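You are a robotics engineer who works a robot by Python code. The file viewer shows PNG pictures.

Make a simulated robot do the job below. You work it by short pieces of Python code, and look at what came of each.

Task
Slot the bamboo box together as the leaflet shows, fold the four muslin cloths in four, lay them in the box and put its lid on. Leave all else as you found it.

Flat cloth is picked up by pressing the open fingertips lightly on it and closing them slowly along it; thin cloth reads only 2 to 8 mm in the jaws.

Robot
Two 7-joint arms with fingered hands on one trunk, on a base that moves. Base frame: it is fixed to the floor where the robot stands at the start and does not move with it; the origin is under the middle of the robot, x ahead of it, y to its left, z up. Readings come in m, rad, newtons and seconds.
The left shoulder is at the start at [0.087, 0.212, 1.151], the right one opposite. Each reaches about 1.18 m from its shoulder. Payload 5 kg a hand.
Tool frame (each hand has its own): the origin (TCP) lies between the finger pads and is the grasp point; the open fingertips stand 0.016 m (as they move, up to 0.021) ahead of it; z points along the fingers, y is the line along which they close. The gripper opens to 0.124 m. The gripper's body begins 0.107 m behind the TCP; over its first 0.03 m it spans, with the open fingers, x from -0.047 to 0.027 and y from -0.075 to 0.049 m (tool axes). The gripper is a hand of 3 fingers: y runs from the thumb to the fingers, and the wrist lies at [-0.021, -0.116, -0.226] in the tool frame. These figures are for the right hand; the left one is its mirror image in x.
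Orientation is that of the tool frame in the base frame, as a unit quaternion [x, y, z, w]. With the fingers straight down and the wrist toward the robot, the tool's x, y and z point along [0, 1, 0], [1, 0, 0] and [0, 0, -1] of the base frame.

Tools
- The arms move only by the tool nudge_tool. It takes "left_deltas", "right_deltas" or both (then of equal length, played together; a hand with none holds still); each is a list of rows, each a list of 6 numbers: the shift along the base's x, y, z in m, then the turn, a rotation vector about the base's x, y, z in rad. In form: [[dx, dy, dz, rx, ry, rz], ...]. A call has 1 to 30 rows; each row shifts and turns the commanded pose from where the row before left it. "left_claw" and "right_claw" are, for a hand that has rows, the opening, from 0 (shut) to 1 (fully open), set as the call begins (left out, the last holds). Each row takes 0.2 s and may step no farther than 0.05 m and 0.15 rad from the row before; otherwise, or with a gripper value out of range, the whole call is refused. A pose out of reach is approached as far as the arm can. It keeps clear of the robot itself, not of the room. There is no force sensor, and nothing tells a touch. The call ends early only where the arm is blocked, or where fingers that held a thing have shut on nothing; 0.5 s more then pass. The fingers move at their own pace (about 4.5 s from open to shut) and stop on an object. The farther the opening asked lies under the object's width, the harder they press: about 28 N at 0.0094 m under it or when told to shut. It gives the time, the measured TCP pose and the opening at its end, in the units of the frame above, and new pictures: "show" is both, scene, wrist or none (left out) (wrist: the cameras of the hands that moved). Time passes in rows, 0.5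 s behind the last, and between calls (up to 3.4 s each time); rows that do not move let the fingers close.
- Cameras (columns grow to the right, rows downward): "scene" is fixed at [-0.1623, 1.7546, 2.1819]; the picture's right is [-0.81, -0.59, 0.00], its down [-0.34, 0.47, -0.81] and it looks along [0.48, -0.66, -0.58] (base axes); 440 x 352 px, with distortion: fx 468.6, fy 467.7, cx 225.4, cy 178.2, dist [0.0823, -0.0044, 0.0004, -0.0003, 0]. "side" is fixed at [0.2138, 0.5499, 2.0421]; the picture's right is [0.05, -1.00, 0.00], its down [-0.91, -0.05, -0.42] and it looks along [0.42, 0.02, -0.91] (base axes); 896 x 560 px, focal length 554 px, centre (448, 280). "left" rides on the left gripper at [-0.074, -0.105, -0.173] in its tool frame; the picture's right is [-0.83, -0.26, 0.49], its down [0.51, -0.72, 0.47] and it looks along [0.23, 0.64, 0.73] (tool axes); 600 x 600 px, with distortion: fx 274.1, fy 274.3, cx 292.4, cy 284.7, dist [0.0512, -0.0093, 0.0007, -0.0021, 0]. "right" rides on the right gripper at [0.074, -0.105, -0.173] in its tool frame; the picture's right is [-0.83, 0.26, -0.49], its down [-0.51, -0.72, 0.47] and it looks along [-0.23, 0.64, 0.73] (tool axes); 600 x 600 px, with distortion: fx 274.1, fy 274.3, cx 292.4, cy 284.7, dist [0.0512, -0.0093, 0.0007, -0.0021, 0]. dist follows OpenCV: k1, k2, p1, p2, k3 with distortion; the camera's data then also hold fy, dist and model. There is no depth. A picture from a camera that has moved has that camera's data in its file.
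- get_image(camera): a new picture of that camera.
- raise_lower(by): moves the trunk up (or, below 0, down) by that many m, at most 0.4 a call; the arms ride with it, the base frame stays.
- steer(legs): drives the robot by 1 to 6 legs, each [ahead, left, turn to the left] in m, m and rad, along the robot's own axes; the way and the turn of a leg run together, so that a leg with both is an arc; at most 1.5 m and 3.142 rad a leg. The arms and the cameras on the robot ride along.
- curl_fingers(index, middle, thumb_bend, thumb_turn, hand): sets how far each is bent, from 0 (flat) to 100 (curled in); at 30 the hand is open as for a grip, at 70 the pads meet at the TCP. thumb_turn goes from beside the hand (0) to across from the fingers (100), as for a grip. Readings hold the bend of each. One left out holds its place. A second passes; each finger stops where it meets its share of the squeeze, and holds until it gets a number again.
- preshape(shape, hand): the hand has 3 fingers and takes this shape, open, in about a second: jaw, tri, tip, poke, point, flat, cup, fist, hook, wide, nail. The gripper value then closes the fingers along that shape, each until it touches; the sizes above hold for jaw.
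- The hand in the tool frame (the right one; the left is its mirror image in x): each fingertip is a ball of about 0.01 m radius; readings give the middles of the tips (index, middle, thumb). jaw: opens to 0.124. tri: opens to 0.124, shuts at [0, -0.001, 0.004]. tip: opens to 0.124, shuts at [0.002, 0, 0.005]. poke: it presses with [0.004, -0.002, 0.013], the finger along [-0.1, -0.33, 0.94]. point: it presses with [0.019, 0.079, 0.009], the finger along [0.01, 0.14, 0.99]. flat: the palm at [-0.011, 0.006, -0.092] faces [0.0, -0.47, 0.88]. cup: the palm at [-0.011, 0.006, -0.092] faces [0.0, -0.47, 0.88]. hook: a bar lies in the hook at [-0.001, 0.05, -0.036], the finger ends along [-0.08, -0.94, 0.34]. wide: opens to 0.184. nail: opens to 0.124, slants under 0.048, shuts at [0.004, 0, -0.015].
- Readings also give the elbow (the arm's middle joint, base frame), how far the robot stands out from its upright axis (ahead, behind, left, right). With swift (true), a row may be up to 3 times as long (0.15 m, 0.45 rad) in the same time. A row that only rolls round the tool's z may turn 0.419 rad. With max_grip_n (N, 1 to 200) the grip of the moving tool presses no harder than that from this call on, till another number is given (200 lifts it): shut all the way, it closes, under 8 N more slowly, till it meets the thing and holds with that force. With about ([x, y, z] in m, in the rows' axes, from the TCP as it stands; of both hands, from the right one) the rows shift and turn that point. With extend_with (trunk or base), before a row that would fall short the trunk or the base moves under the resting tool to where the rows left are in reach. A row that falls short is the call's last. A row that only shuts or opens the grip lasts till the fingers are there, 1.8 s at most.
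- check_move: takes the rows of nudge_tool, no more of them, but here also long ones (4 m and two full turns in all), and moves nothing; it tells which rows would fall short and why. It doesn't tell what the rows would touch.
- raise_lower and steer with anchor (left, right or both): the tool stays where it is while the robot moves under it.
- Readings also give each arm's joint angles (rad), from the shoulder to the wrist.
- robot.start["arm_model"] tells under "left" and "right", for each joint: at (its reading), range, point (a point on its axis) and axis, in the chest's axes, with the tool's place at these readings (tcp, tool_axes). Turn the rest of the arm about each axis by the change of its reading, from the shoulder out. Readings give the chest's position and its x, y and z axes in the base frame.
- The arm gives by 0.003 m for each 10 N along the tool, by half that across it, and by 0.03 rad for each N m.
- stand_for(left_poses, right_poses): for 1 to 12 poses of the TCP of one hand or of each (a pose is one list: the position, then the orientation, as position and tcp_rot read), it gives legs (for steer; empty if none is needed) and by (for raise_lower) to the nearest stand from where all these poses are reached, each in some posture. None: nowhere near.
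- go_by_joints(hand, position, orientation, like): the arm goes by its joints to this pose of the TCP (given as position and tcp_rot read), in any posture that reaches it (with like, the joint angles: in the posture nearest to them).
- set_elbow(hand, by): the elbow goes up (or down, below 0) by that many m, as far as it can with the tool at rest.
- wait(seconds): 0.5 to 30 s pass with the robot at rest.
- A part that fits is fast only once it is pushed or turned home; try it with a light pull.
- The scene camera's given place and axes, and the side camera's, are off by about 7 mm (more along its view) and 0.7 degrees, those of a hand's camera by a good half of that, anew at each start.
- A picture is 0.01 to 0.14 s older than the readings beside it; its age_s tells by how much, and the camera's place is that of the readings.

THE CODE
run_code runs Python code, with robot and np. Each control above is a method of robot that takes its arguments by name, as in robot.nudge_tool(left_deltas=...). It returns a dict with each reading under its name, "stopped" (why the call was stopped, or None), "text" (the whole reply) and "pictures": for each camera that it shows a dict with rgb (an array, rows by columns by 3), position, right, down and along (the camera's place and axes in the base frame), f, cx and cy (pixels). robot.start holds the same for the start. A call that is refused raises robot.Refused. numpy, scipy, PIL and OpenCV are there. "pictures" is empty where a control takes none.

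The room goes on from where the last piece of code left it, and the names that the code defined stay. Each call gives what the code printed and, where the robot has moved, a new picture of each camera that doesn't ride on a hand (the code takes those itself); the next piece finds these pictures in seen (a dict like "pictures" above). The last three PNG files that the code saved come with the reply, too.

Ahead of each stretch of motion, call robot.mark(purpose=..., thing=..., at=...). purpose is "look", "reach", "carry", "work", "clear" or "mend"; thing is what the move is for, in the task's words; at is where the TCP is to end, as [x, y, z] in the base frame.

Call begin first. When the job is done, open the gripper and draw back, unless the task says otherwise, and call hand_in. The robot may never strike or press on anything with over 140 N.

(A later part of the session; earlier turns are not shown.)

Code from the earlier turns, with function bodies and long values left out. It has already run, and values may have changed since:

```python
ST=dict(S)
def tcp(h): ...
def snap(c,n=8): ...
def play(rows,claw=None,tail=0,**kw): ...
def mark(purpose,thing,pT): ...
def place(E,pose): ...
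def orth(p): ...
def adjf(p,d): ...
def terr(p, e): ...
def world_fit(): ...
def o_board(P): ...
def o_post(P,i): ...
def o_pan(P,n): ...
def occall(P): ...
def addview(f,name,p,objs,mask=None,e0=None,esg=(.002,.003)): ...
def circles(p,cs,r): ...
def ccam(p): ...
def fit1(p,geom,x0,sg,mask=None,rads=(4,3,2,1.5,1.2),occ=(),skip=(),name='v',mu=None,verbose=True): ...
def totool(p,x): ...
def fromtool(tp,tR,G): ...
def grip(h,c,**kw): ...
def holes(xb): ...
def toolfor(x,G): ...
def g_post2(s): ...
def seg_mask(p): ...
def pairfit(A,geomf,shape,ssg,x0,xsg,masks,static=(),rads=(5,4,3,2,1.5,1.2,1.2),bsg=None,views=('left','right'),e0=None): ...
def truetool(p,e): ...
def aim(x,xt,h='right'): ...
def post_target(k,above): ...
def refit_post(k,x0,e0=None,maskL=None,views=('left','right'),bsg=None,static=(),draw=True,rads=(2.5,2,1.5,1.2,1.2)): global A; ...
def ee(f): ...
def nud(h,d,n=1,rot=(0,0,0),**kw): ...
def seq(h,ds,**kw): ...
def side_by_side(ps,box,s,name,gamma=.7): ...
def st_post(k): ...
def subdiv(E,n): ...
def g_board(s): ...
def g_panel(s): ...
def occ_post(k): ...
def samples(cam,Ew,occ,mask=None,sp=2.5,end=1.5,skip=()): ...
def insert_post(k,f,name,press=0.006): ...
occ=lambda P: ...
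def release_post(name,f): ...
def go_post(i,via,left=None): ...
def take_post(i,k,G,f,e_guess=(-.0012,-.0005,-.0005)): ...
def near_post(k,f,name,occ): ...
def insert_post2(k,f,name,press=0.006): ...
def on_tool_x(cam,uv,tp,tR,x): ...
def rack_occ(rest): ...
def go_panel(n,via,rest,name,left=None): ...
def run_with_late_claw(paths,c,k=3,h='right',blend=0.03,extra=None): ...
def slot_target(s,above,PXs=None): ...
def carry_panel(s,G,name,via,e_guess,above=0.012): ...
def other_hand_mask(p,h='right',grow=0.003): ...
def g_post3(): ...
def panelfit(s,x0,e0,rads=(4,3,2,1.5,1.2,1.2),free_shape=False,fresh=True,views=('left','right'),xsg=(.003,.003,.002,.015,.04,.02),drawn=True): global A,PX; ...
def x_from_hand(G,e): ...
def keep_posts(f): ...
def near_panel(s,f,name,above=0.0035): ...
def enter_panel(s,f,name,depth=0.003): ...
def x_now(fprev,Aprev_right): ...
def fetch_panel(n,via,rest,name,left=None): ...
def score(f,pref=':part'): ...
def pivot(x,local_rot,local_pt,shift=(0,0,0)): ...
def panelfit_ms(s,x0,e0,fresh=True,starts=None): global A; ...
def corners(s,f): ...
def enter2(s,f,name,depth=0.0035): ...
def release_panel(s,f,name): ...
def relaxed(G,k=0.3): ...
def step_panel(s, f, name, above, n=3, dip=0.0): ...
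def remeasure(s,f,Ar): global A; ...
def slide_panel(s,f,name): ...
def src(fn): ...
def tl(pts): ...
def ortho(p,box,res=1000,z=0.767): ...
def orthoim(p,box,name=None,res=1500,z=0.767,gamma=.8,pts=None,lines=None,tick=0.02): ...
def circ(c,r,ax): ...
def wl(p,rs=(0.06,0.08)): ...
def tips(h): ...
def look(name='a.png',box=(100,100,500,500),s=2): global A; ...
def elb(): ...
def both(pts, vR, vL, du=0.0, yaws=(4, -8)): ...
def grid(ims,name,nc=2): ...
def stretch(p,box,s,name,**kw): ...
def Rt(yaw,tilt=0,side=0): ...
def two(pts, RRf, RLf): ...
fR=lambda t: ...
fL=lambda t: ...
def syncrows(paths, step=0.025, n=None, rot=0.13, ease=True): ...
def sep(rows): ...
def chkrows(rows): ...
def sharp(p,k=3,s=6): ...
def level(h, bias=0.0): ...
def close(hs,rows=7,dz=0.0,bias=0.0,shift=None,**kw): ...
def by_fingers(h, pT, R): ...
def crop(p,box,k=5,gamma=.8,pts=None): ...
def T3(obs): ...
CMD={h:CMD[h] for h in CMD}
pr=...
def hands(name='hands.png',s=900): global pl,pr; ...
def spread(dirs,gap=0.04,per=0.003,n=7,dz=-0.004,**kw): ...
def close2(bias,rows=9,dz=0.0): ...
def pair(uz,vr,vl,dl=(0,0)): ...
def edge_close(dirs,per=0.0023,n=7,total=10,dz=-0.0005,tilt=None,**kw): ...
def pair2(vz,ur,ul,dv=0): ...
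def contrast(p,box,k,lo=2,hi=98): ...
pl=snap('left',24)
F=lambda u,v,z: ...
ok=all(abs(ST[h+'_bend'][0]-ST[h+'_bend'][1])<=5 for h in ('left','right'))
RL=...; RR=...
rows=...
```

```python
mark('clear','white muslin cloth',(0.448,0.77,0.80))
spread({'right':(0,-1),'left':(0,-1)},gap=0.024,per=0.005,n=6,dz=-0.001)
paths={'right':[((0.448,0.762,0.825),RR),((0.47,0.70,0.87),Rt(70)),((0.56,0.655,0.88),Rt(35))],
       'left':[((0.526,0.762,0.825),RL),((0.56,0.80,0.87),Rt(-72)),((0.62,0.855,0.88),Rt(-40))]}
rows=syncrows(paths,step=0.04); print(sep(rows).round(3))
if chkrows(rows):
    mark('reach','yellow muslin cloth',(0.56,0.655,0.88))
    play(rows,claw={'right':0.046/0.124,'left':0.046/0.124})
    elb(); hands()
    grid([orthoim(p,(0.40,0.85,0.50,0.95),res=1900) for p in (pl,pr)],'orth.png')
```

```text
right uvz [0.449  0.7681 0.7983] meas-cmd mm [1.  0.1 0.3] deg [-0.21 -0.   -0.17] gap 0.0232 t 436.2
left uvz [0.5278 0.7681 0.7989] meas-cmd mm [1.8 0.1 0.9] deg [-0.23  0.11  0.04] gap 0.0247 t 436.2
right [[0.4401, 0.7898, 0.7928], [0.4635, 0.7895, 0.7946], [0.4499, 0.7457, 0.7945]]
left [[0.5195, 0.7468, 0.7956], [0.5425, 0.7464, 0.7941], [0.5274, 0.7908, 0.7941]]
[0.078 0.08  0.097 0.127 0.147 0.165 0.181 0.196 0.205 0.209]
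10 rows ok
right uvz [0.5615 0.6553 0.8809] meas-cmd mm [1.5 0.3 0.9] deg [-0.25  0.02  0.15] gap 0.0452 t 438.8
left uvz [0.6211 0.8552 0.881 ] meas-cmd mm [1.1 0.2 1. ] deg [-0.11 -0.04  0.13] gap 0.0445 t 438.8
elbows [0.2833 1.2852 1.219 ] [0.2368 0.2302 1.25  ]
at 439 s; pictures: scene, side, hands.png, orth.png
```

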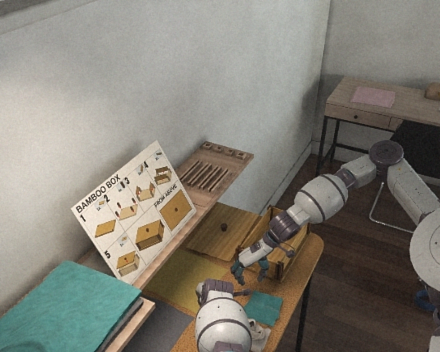

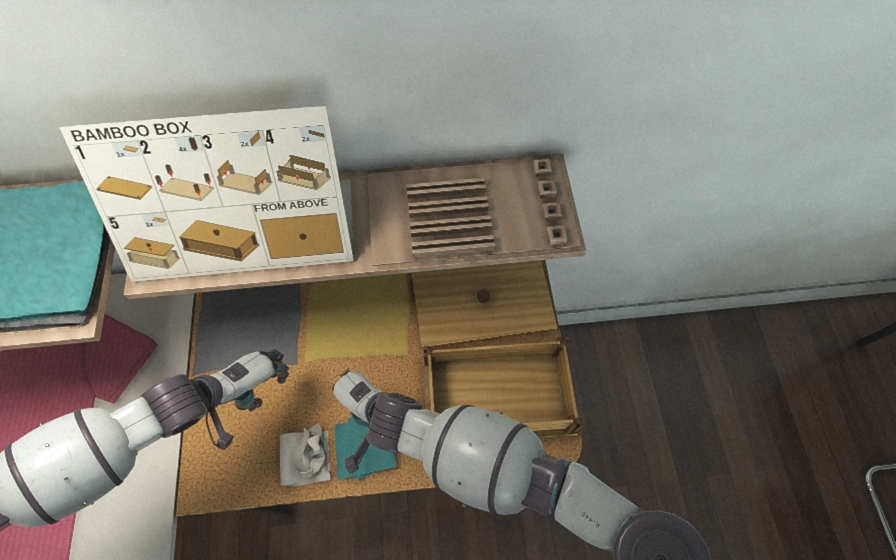

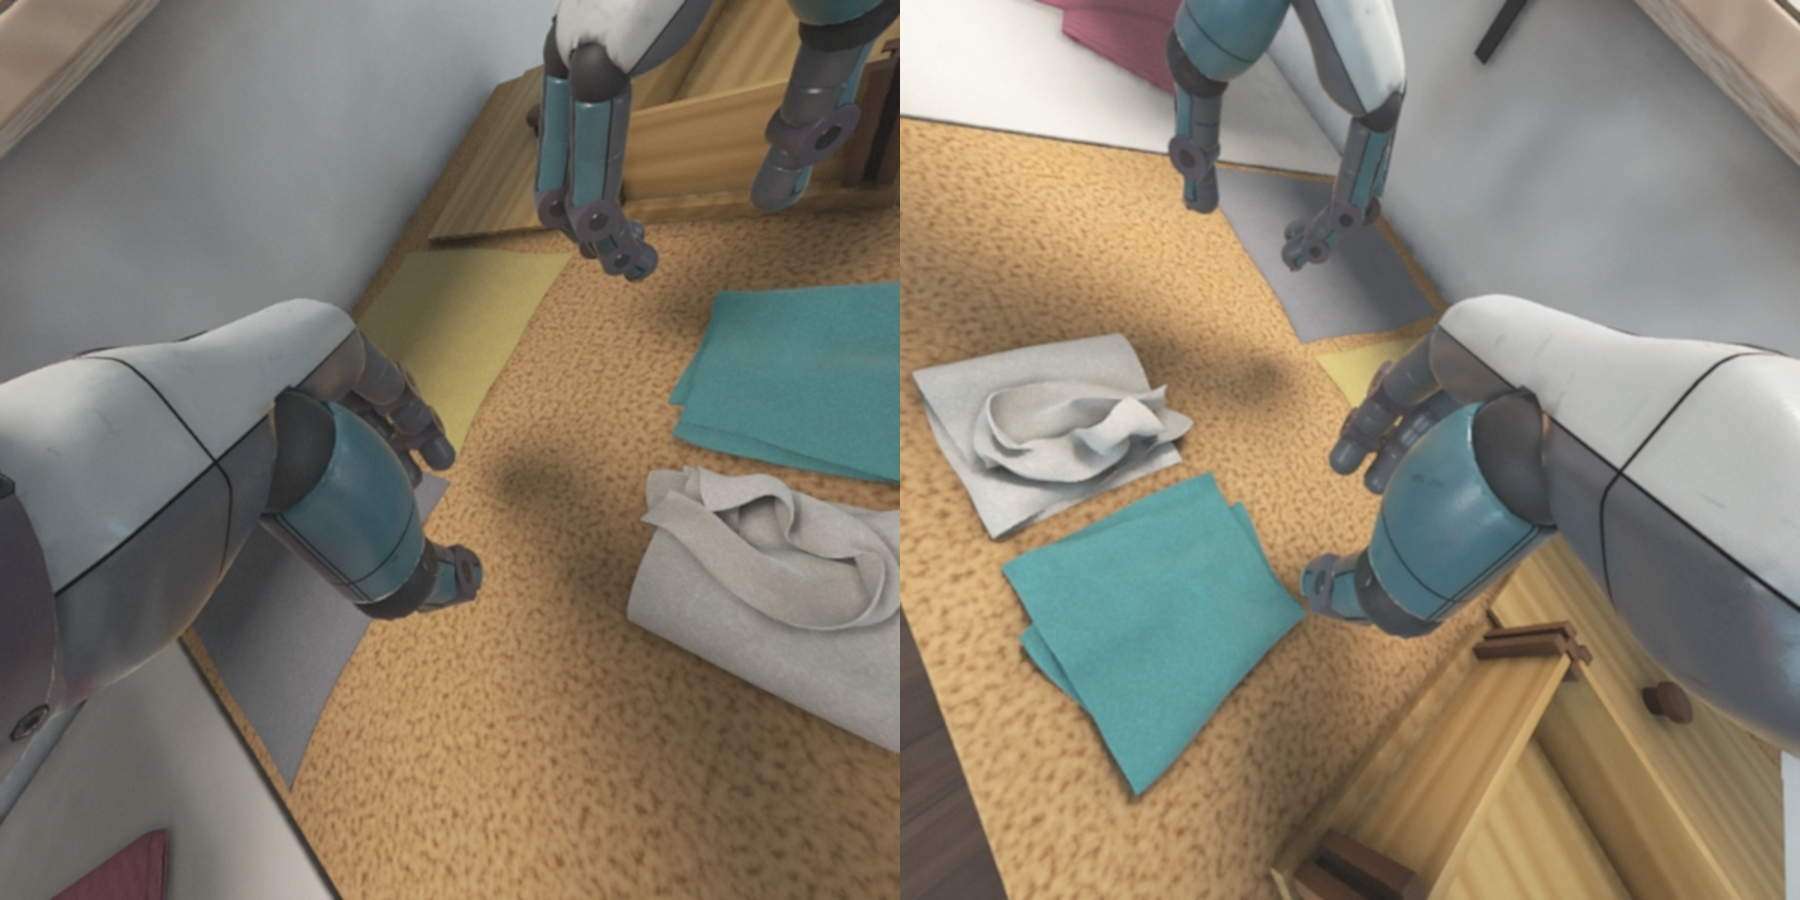

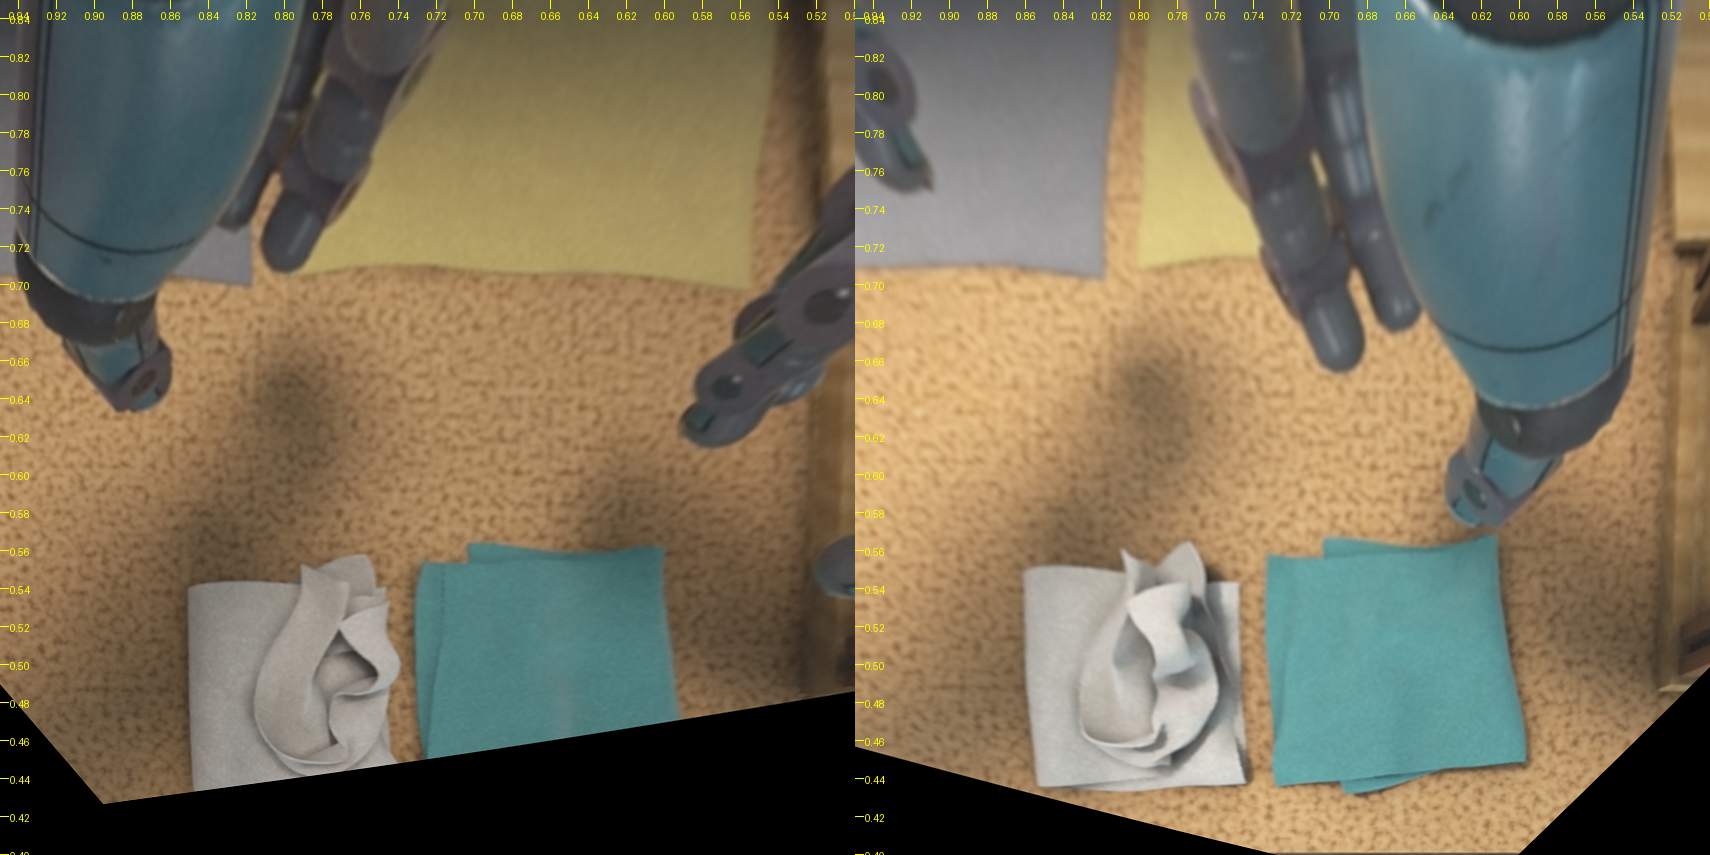

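```python
RR=Rt(4,0.3); RL=Rt(-11,0.6)
paths={'right':[((0.68,0.595,0.865),Rt(14)),((0.738,0.580,0.815),RR),((0.741,0.580,0.7783),RR)],
       'left':[((0.70,0.80,0.865),Rt(-20)),((0.745,0.776,0.815),RL),((0.747,0.775,0.7773),RL)]}
rows=syncrows(paths,step=0.035); print(sep(rows).round(3))
if chkrows(rows):
    mark('reach','yellow muslin cloth',(0.741,0.58,0.778))
    play(rows); elb()
    print(tips('right').round(4).tolist(),tips('left').round(4).tolist())
    hands()
```

```text
[0.209 0.21  0.21  0.209 0.207 0.203 0.198 0.196 0.195 0.195]
10 rows ok
right uvz [0.7417 0.5795 0.7804] meas-cmd mm [ 0.7 -0.5  2.1] deg [-0.11  0.06 -0.13] gap 0.0457 t 441.3
left uvz [0.7481 0.7753 0.7785] meas-cmd mm [1.1 0.3 1.2] deg [-0.04  0.2   0.1 ] gap 0.0446 t 441.3
elbows [0.3689 1.1336 1.161 ] [0.3083 0.3037 1.1891]
[[0.7734, 0.5907, 0.7756], [0.7753, 0.5654, 0.7762], [0.7083, 0.5769, 0.7774]] [[0.7794, 0.7613, 0.7741], [0.7818, 0.7842, 0.7737], [0.7141, 0.7813, 0.7738]]
at 441 s; pictures: scene, side, hands.png
```

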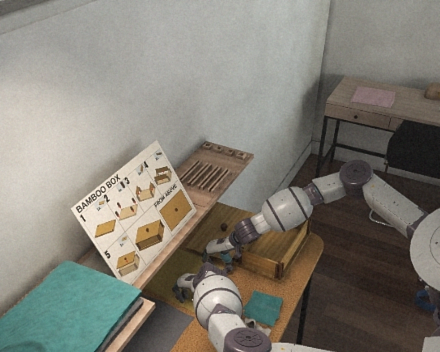

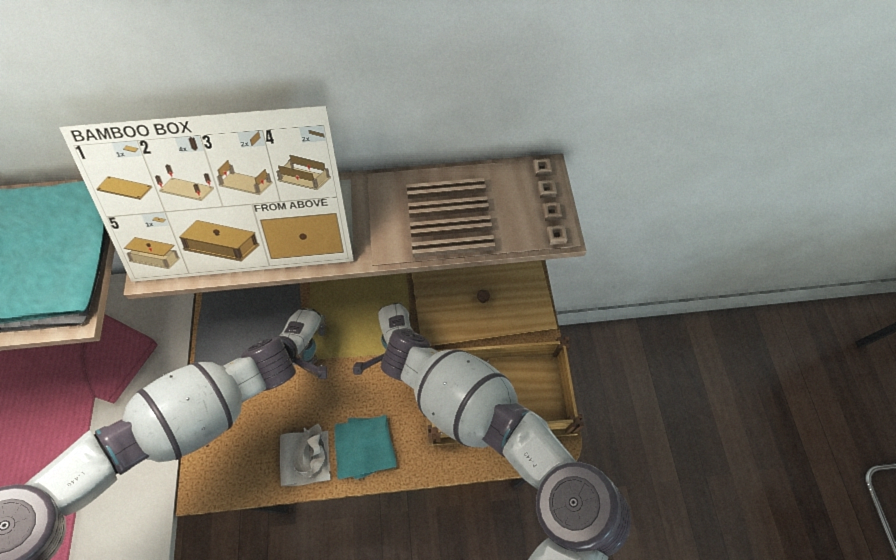

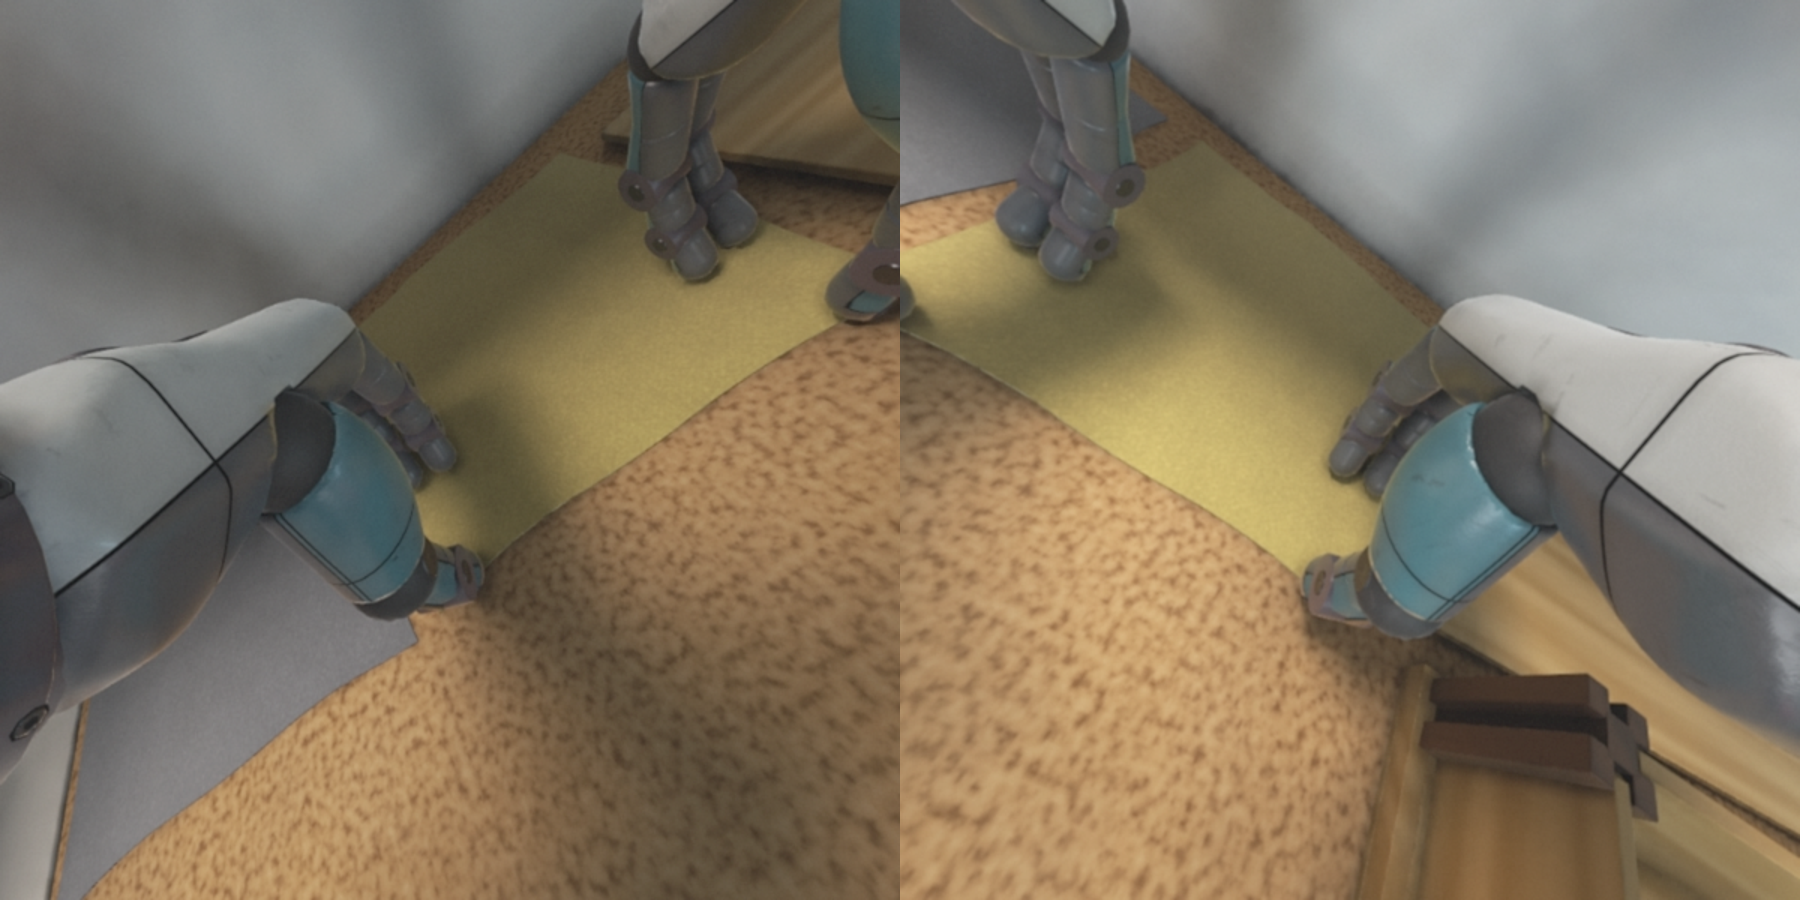

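```python
out={}
for h,b,dz in (('right',0.0,-0.0008),('left',0.0003,-0.0014)):
    z=np.zeros((1,6)); z[0,3:]=level(h,b); z[0,2]=dz; out[h]=z
play(out)
print(tips('right').round(4).tolist(),tips('left').round(4).tolist())
give={h:(tcp(h)[0]-CMD[h][0])[2] for h in out}
if all(0.0017<g<0.0032 for g in give.values()):
    mark('work','yellow muslin cloth',(0.741,0.58,0.778))
    play({h:np.zeros((10,6)) for h in out},claw={'left':0,'right':0})
    for h in out: print(h,tips(h).round(4).tolist(),ST[h+'_bend'])
hands()
```

```text
right uvz [0.7417 0.5802 0.781 ] meas-cmd mm [0.7 0.2 3.5] deg [-0.17  0.12 -0.13] gap 0.045 t 441.9
left uvz [0.7476 0.7753 0.7783] meas-cmd mm [0.6 0.3 2.4] deg [-0.05 -0.28  0.02] gap 0.0448 t 441.9
[[0.7737, 0.5914, 0.7769], [0.7746, 0.5671, 0.7772], [0.7084, 0.5776, 0.7773]] [[0.7789, 0.7613, 0.774], [0.7829, 0.784, 0.7729], [0.7151, 0.7812, 0.7749]]
at 442 s; pictures: scene, side, hands.png
```

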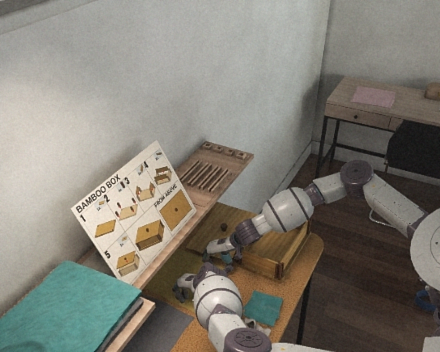

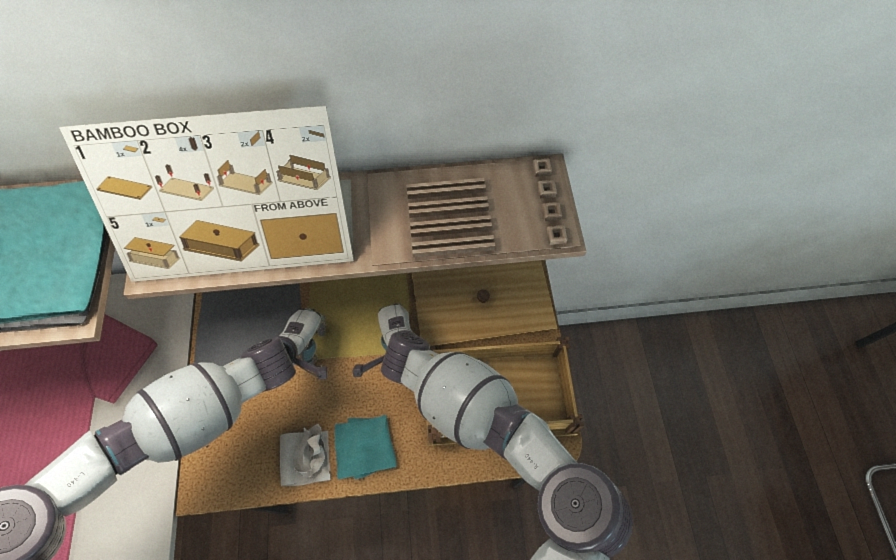

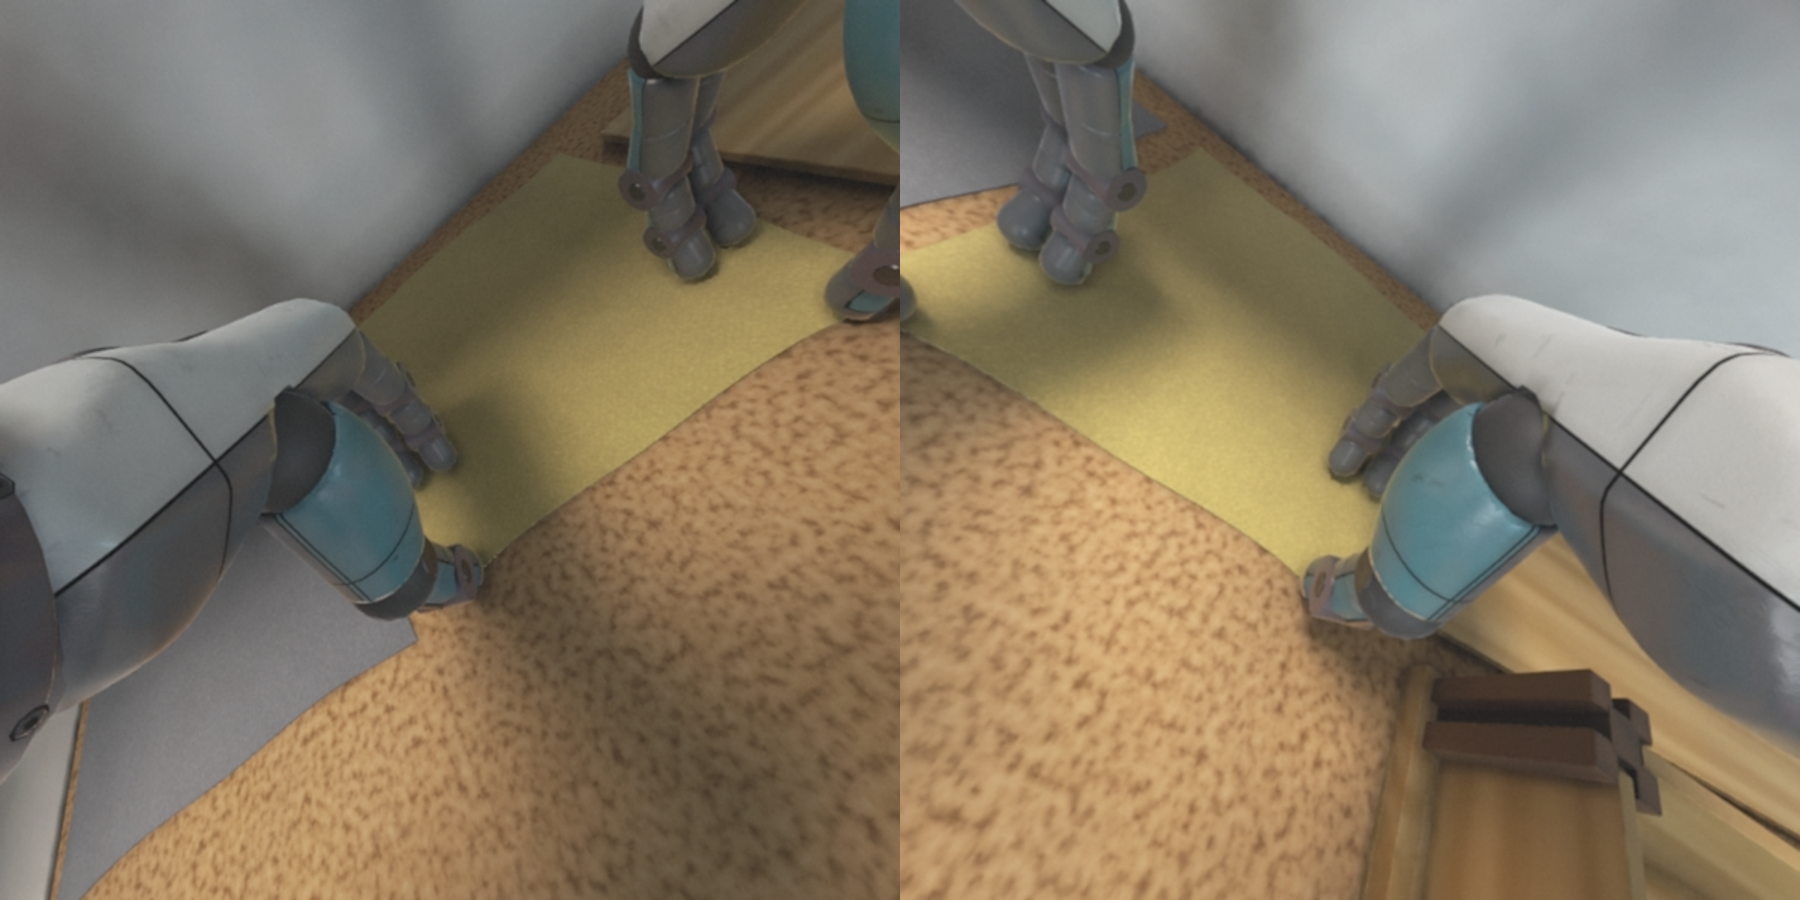

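```python
out={}
for h,ang,dz in (('right',0.0,0.0008),('left',0.5,0.0002)):
    z=np.zeros((10,6)); z[0,3:]=-np.radians(ang)*CMD[h][1][:,0]; z[0,2]=dz; out[h]=z
mark('work','yellow muslin cloth',(0.72,0.58,0.83))
play(out,claw={'left':0,'right':0})
for h in out: print(h,tips(h).round(4).tolist(),ST[h+'_bend'])
hands('h0.png')
ok=all(abs(ST[h+'_bend'][0]-ST[h+'_bend'][1])<=5 and ST[h+'_finger_gap']<0.004 for h in out)
if ok:
    RR=CMD['right'][1]; RL=CMD['left'][1]
    play(syncrows({'right':[((0.738,0.580,0.80),RR),((0.722,0.579,0.828),RR)],'left':[((0.743,0.774,0.80),RL),((0.725,0.772,0.828),RL)]},step=0.02))
    hands()
```

```text
right uvz [0.7409 0.5804 0.7817] meas-cmd mm [-0.1  0.4  3.4] deg [-0.26  0.04 -0.13] gap 0.0 t 444.4
left uvz [0.7465 0.7752 0.7795] meas-cmd mm [-0.5  0.2  3.4] deg [-0.02  0.3   0.02] gap 0.0 t 444.4
right [[0.7439, 0.5897, 0.7769], [0.7453, 0.5647, 0.7762], [0.7281, 0.5797, 0.777]] [70.0, 71.0, 70.0, 100.0]
left [[0.7481, 0.7663, 0.775], [0.7535, 0.7893, 0.7747], [0.736, 0.7775, 0.775]] [71.0, 71.0, 70.0, 100.0]
right uvz [0.7227 0.5797 0.8284] meas-cmd mm [0.7 0.7 0.4] deg [-0.26  0.04 -0.13] gap 0.0 t 446.7
left uvz [0.7258 0.7716 0.8292] meas-cmd mm [ 0.8 -0.4  1.2] deg [-0.01 -0.11  0.02] gap 0.0 t 446.7
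at 447 s; pictures: scene, side, h0.png, hands.png
```

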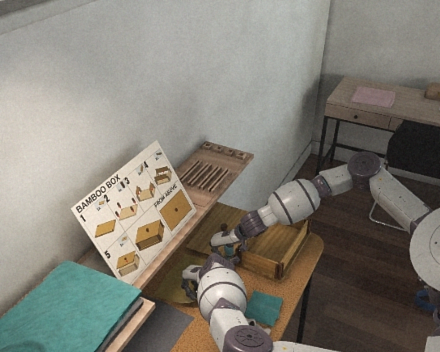

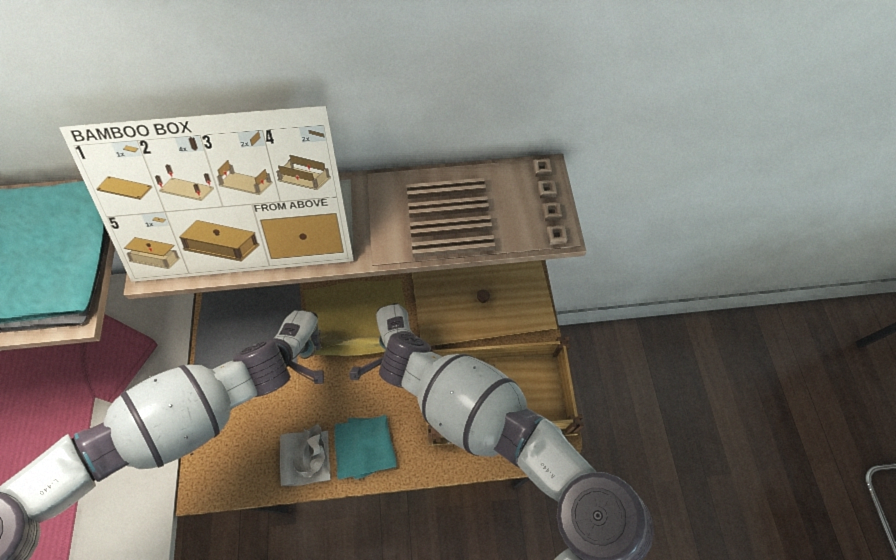

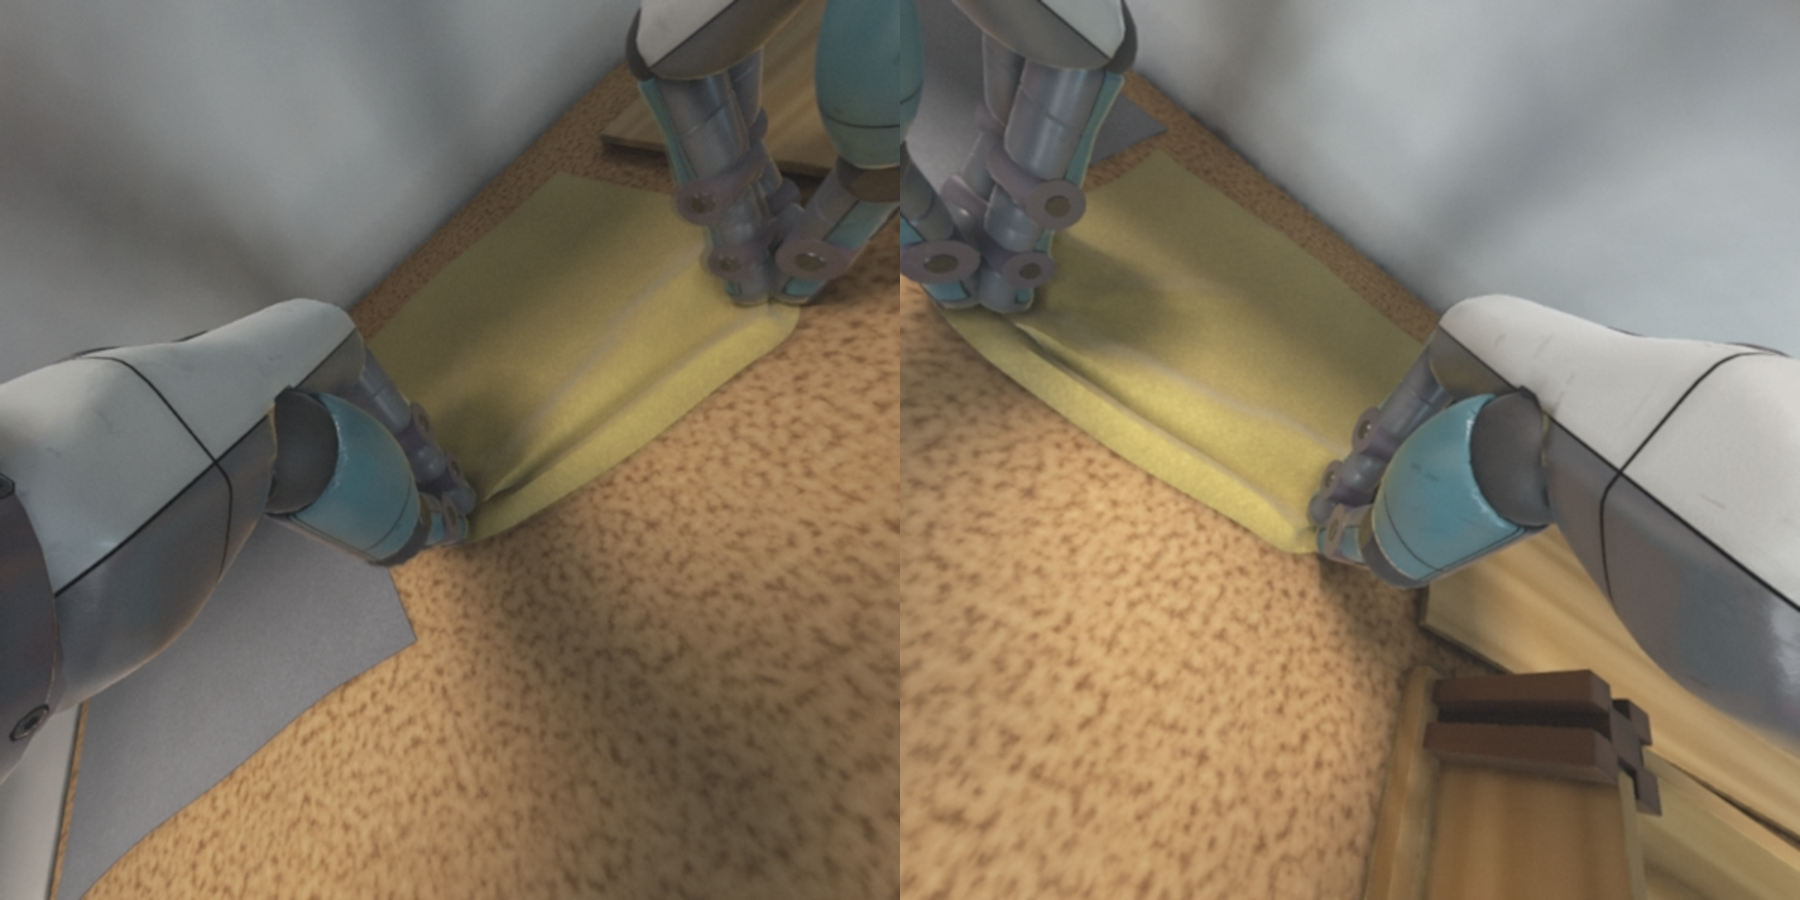

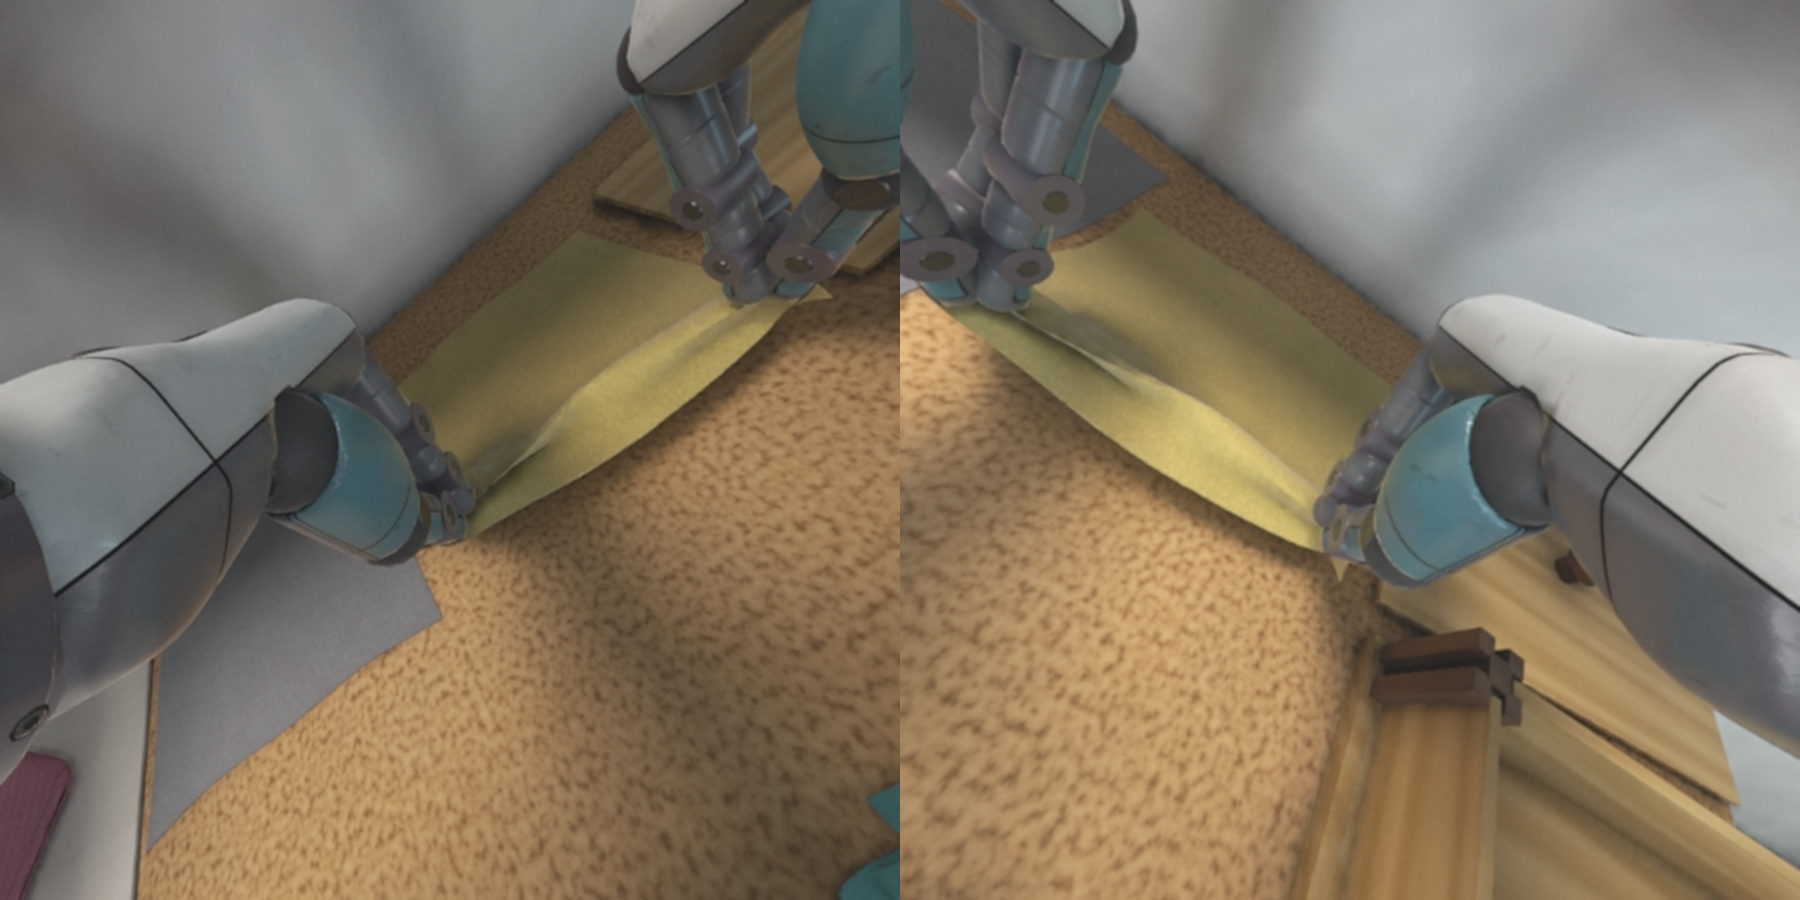

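```python
rows=syncrows(pair([(0.66,0.868),(0.595,0.925),(0.574,0.992)],0.578,0.770),step=0.028); print(sep(rows).round(3))
if chkrows(rows):
    mark('work','yellow muslin cloth',(0.574,0.578,0.992))
    play(rows); elb(); hands()
```

```text
[0.193 0.192 0.192 0.192 0.192 0.192 0.192 0.192 0.192 0.192]
10 rows ok
right uvz [0.5746 0.5782 0.9925] meas-cmd mm [0.6 0.2 0.5] deg [-0.1   0.03 -0.13] gap 0.0 t 449.4
left uvz [0.5742 0.7702 0.9938] meas-cmd mm [0.2 0.2 1.8] deg [-0.07 -0.02  0.02] gap 0.0 t 449.4
elbows [0.3053 1.222  1.2972] [0.1911 0.1981 1.2759]
at 451 s; pictures: scene, side, hands.png
```

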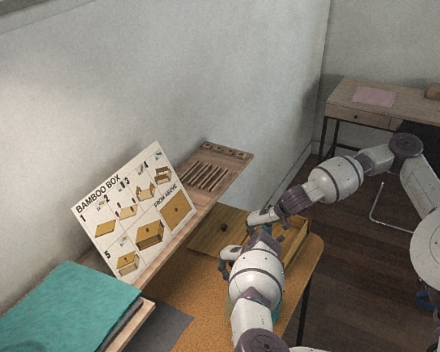

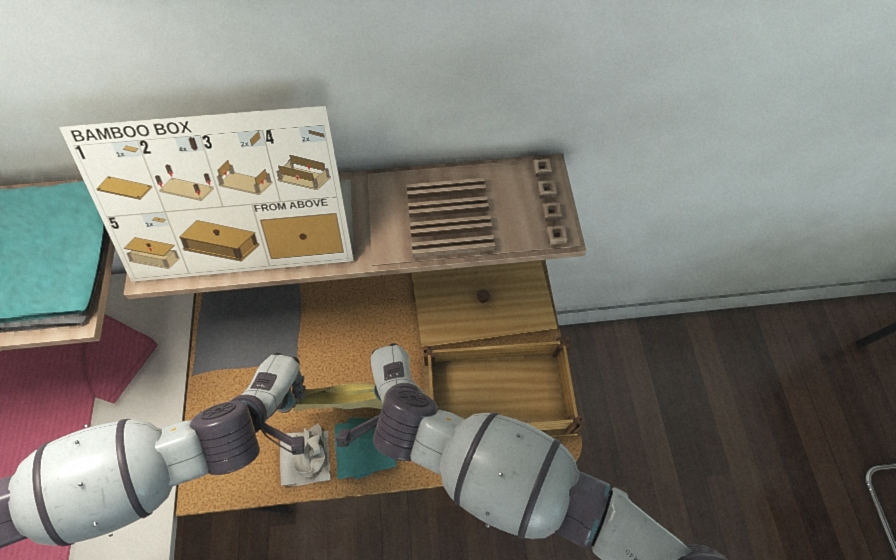

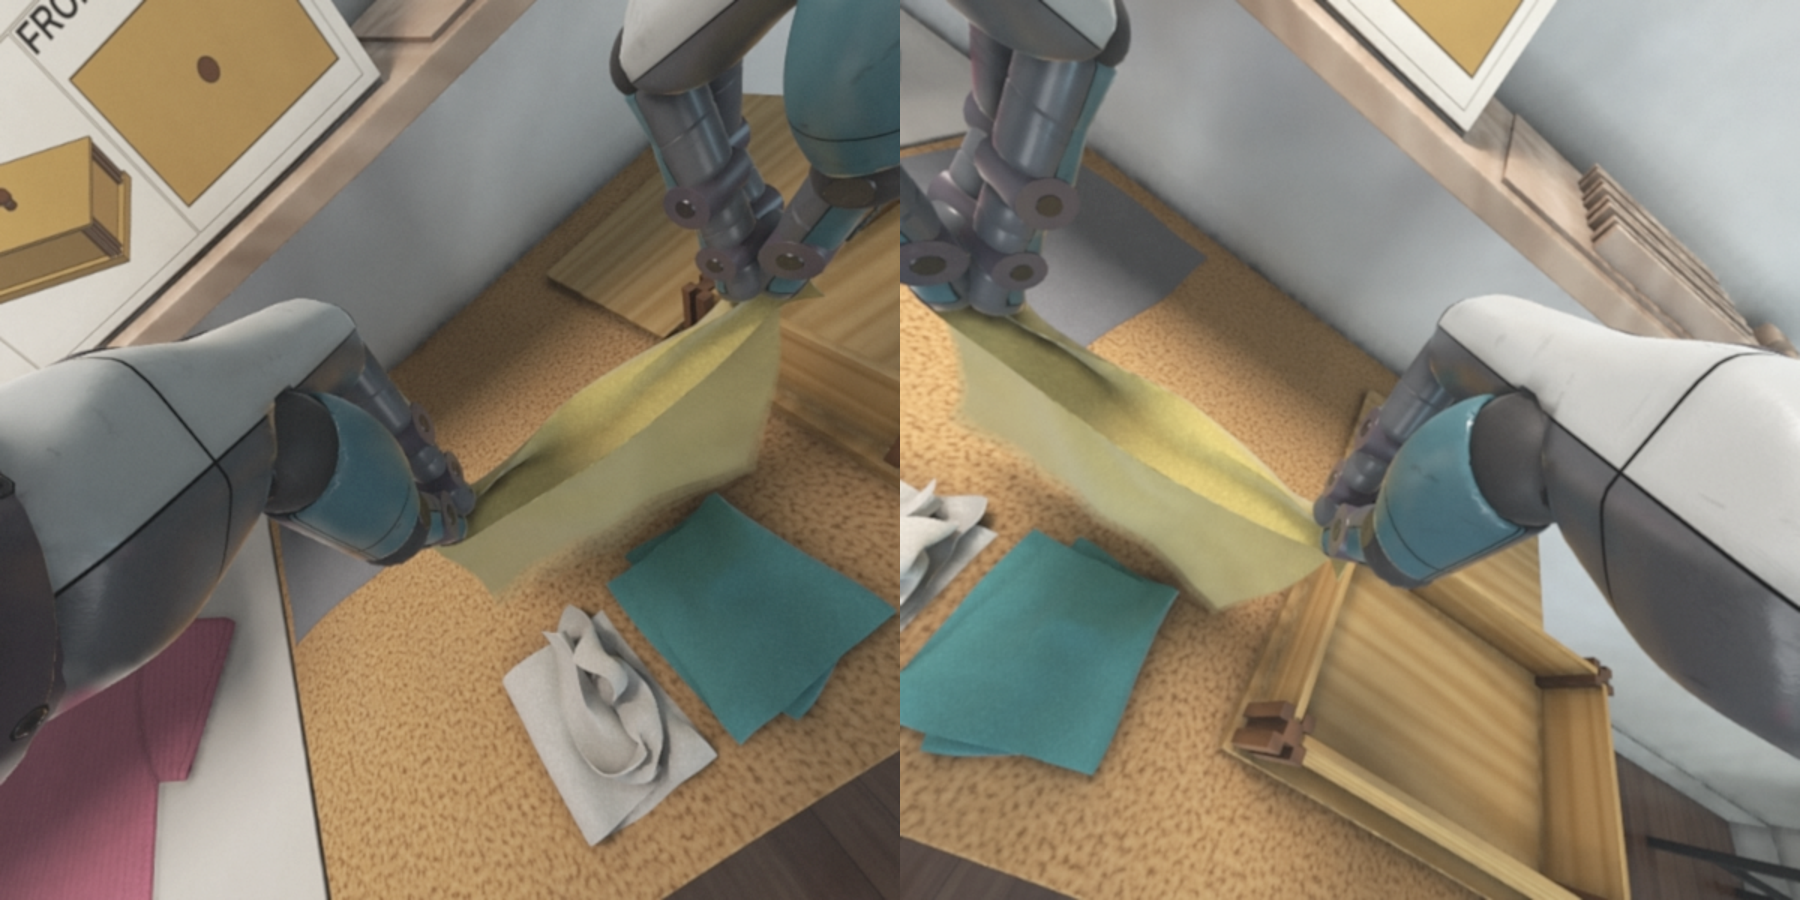

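```python
print(T3([(pl,(503,312)),(pr,(211,408))]),T3([(pl,(331,401)),(pr,(40,279))]))
a=snap('left',1); b=snap('left',1)
grid([crop(p,(280,190,540,450),3) for p in (a,b)],'z.png')
```

```text
(array([0.5591, 0.5775, 0.7841]), [array([-1.2, -0.9]), array([-0.7,  1.2])]) (array([0.5866, 0.8104, 0.8092]), [array([-0.8, -1.2]), array([-1.3,  1.2])])
at 452 s; pictures: z.png
```

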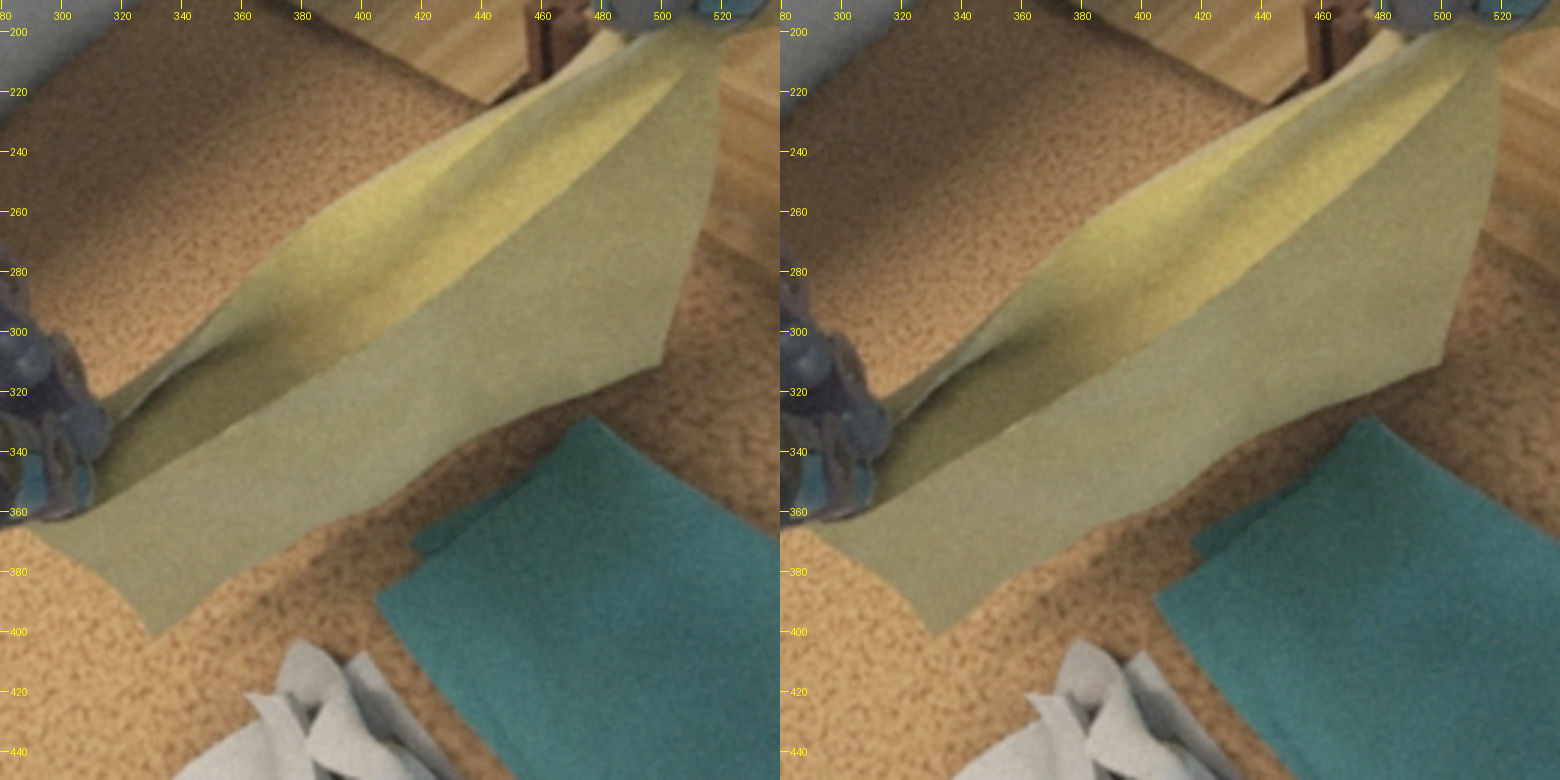

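```python
pl=snap('left'); pr=snap('right')
grid([crop(pl,(270,170,570,470),3),crop(pr,(10,170,310,470),3)],'z.png')
```

```text
at 452 s; pictures: z.png
```

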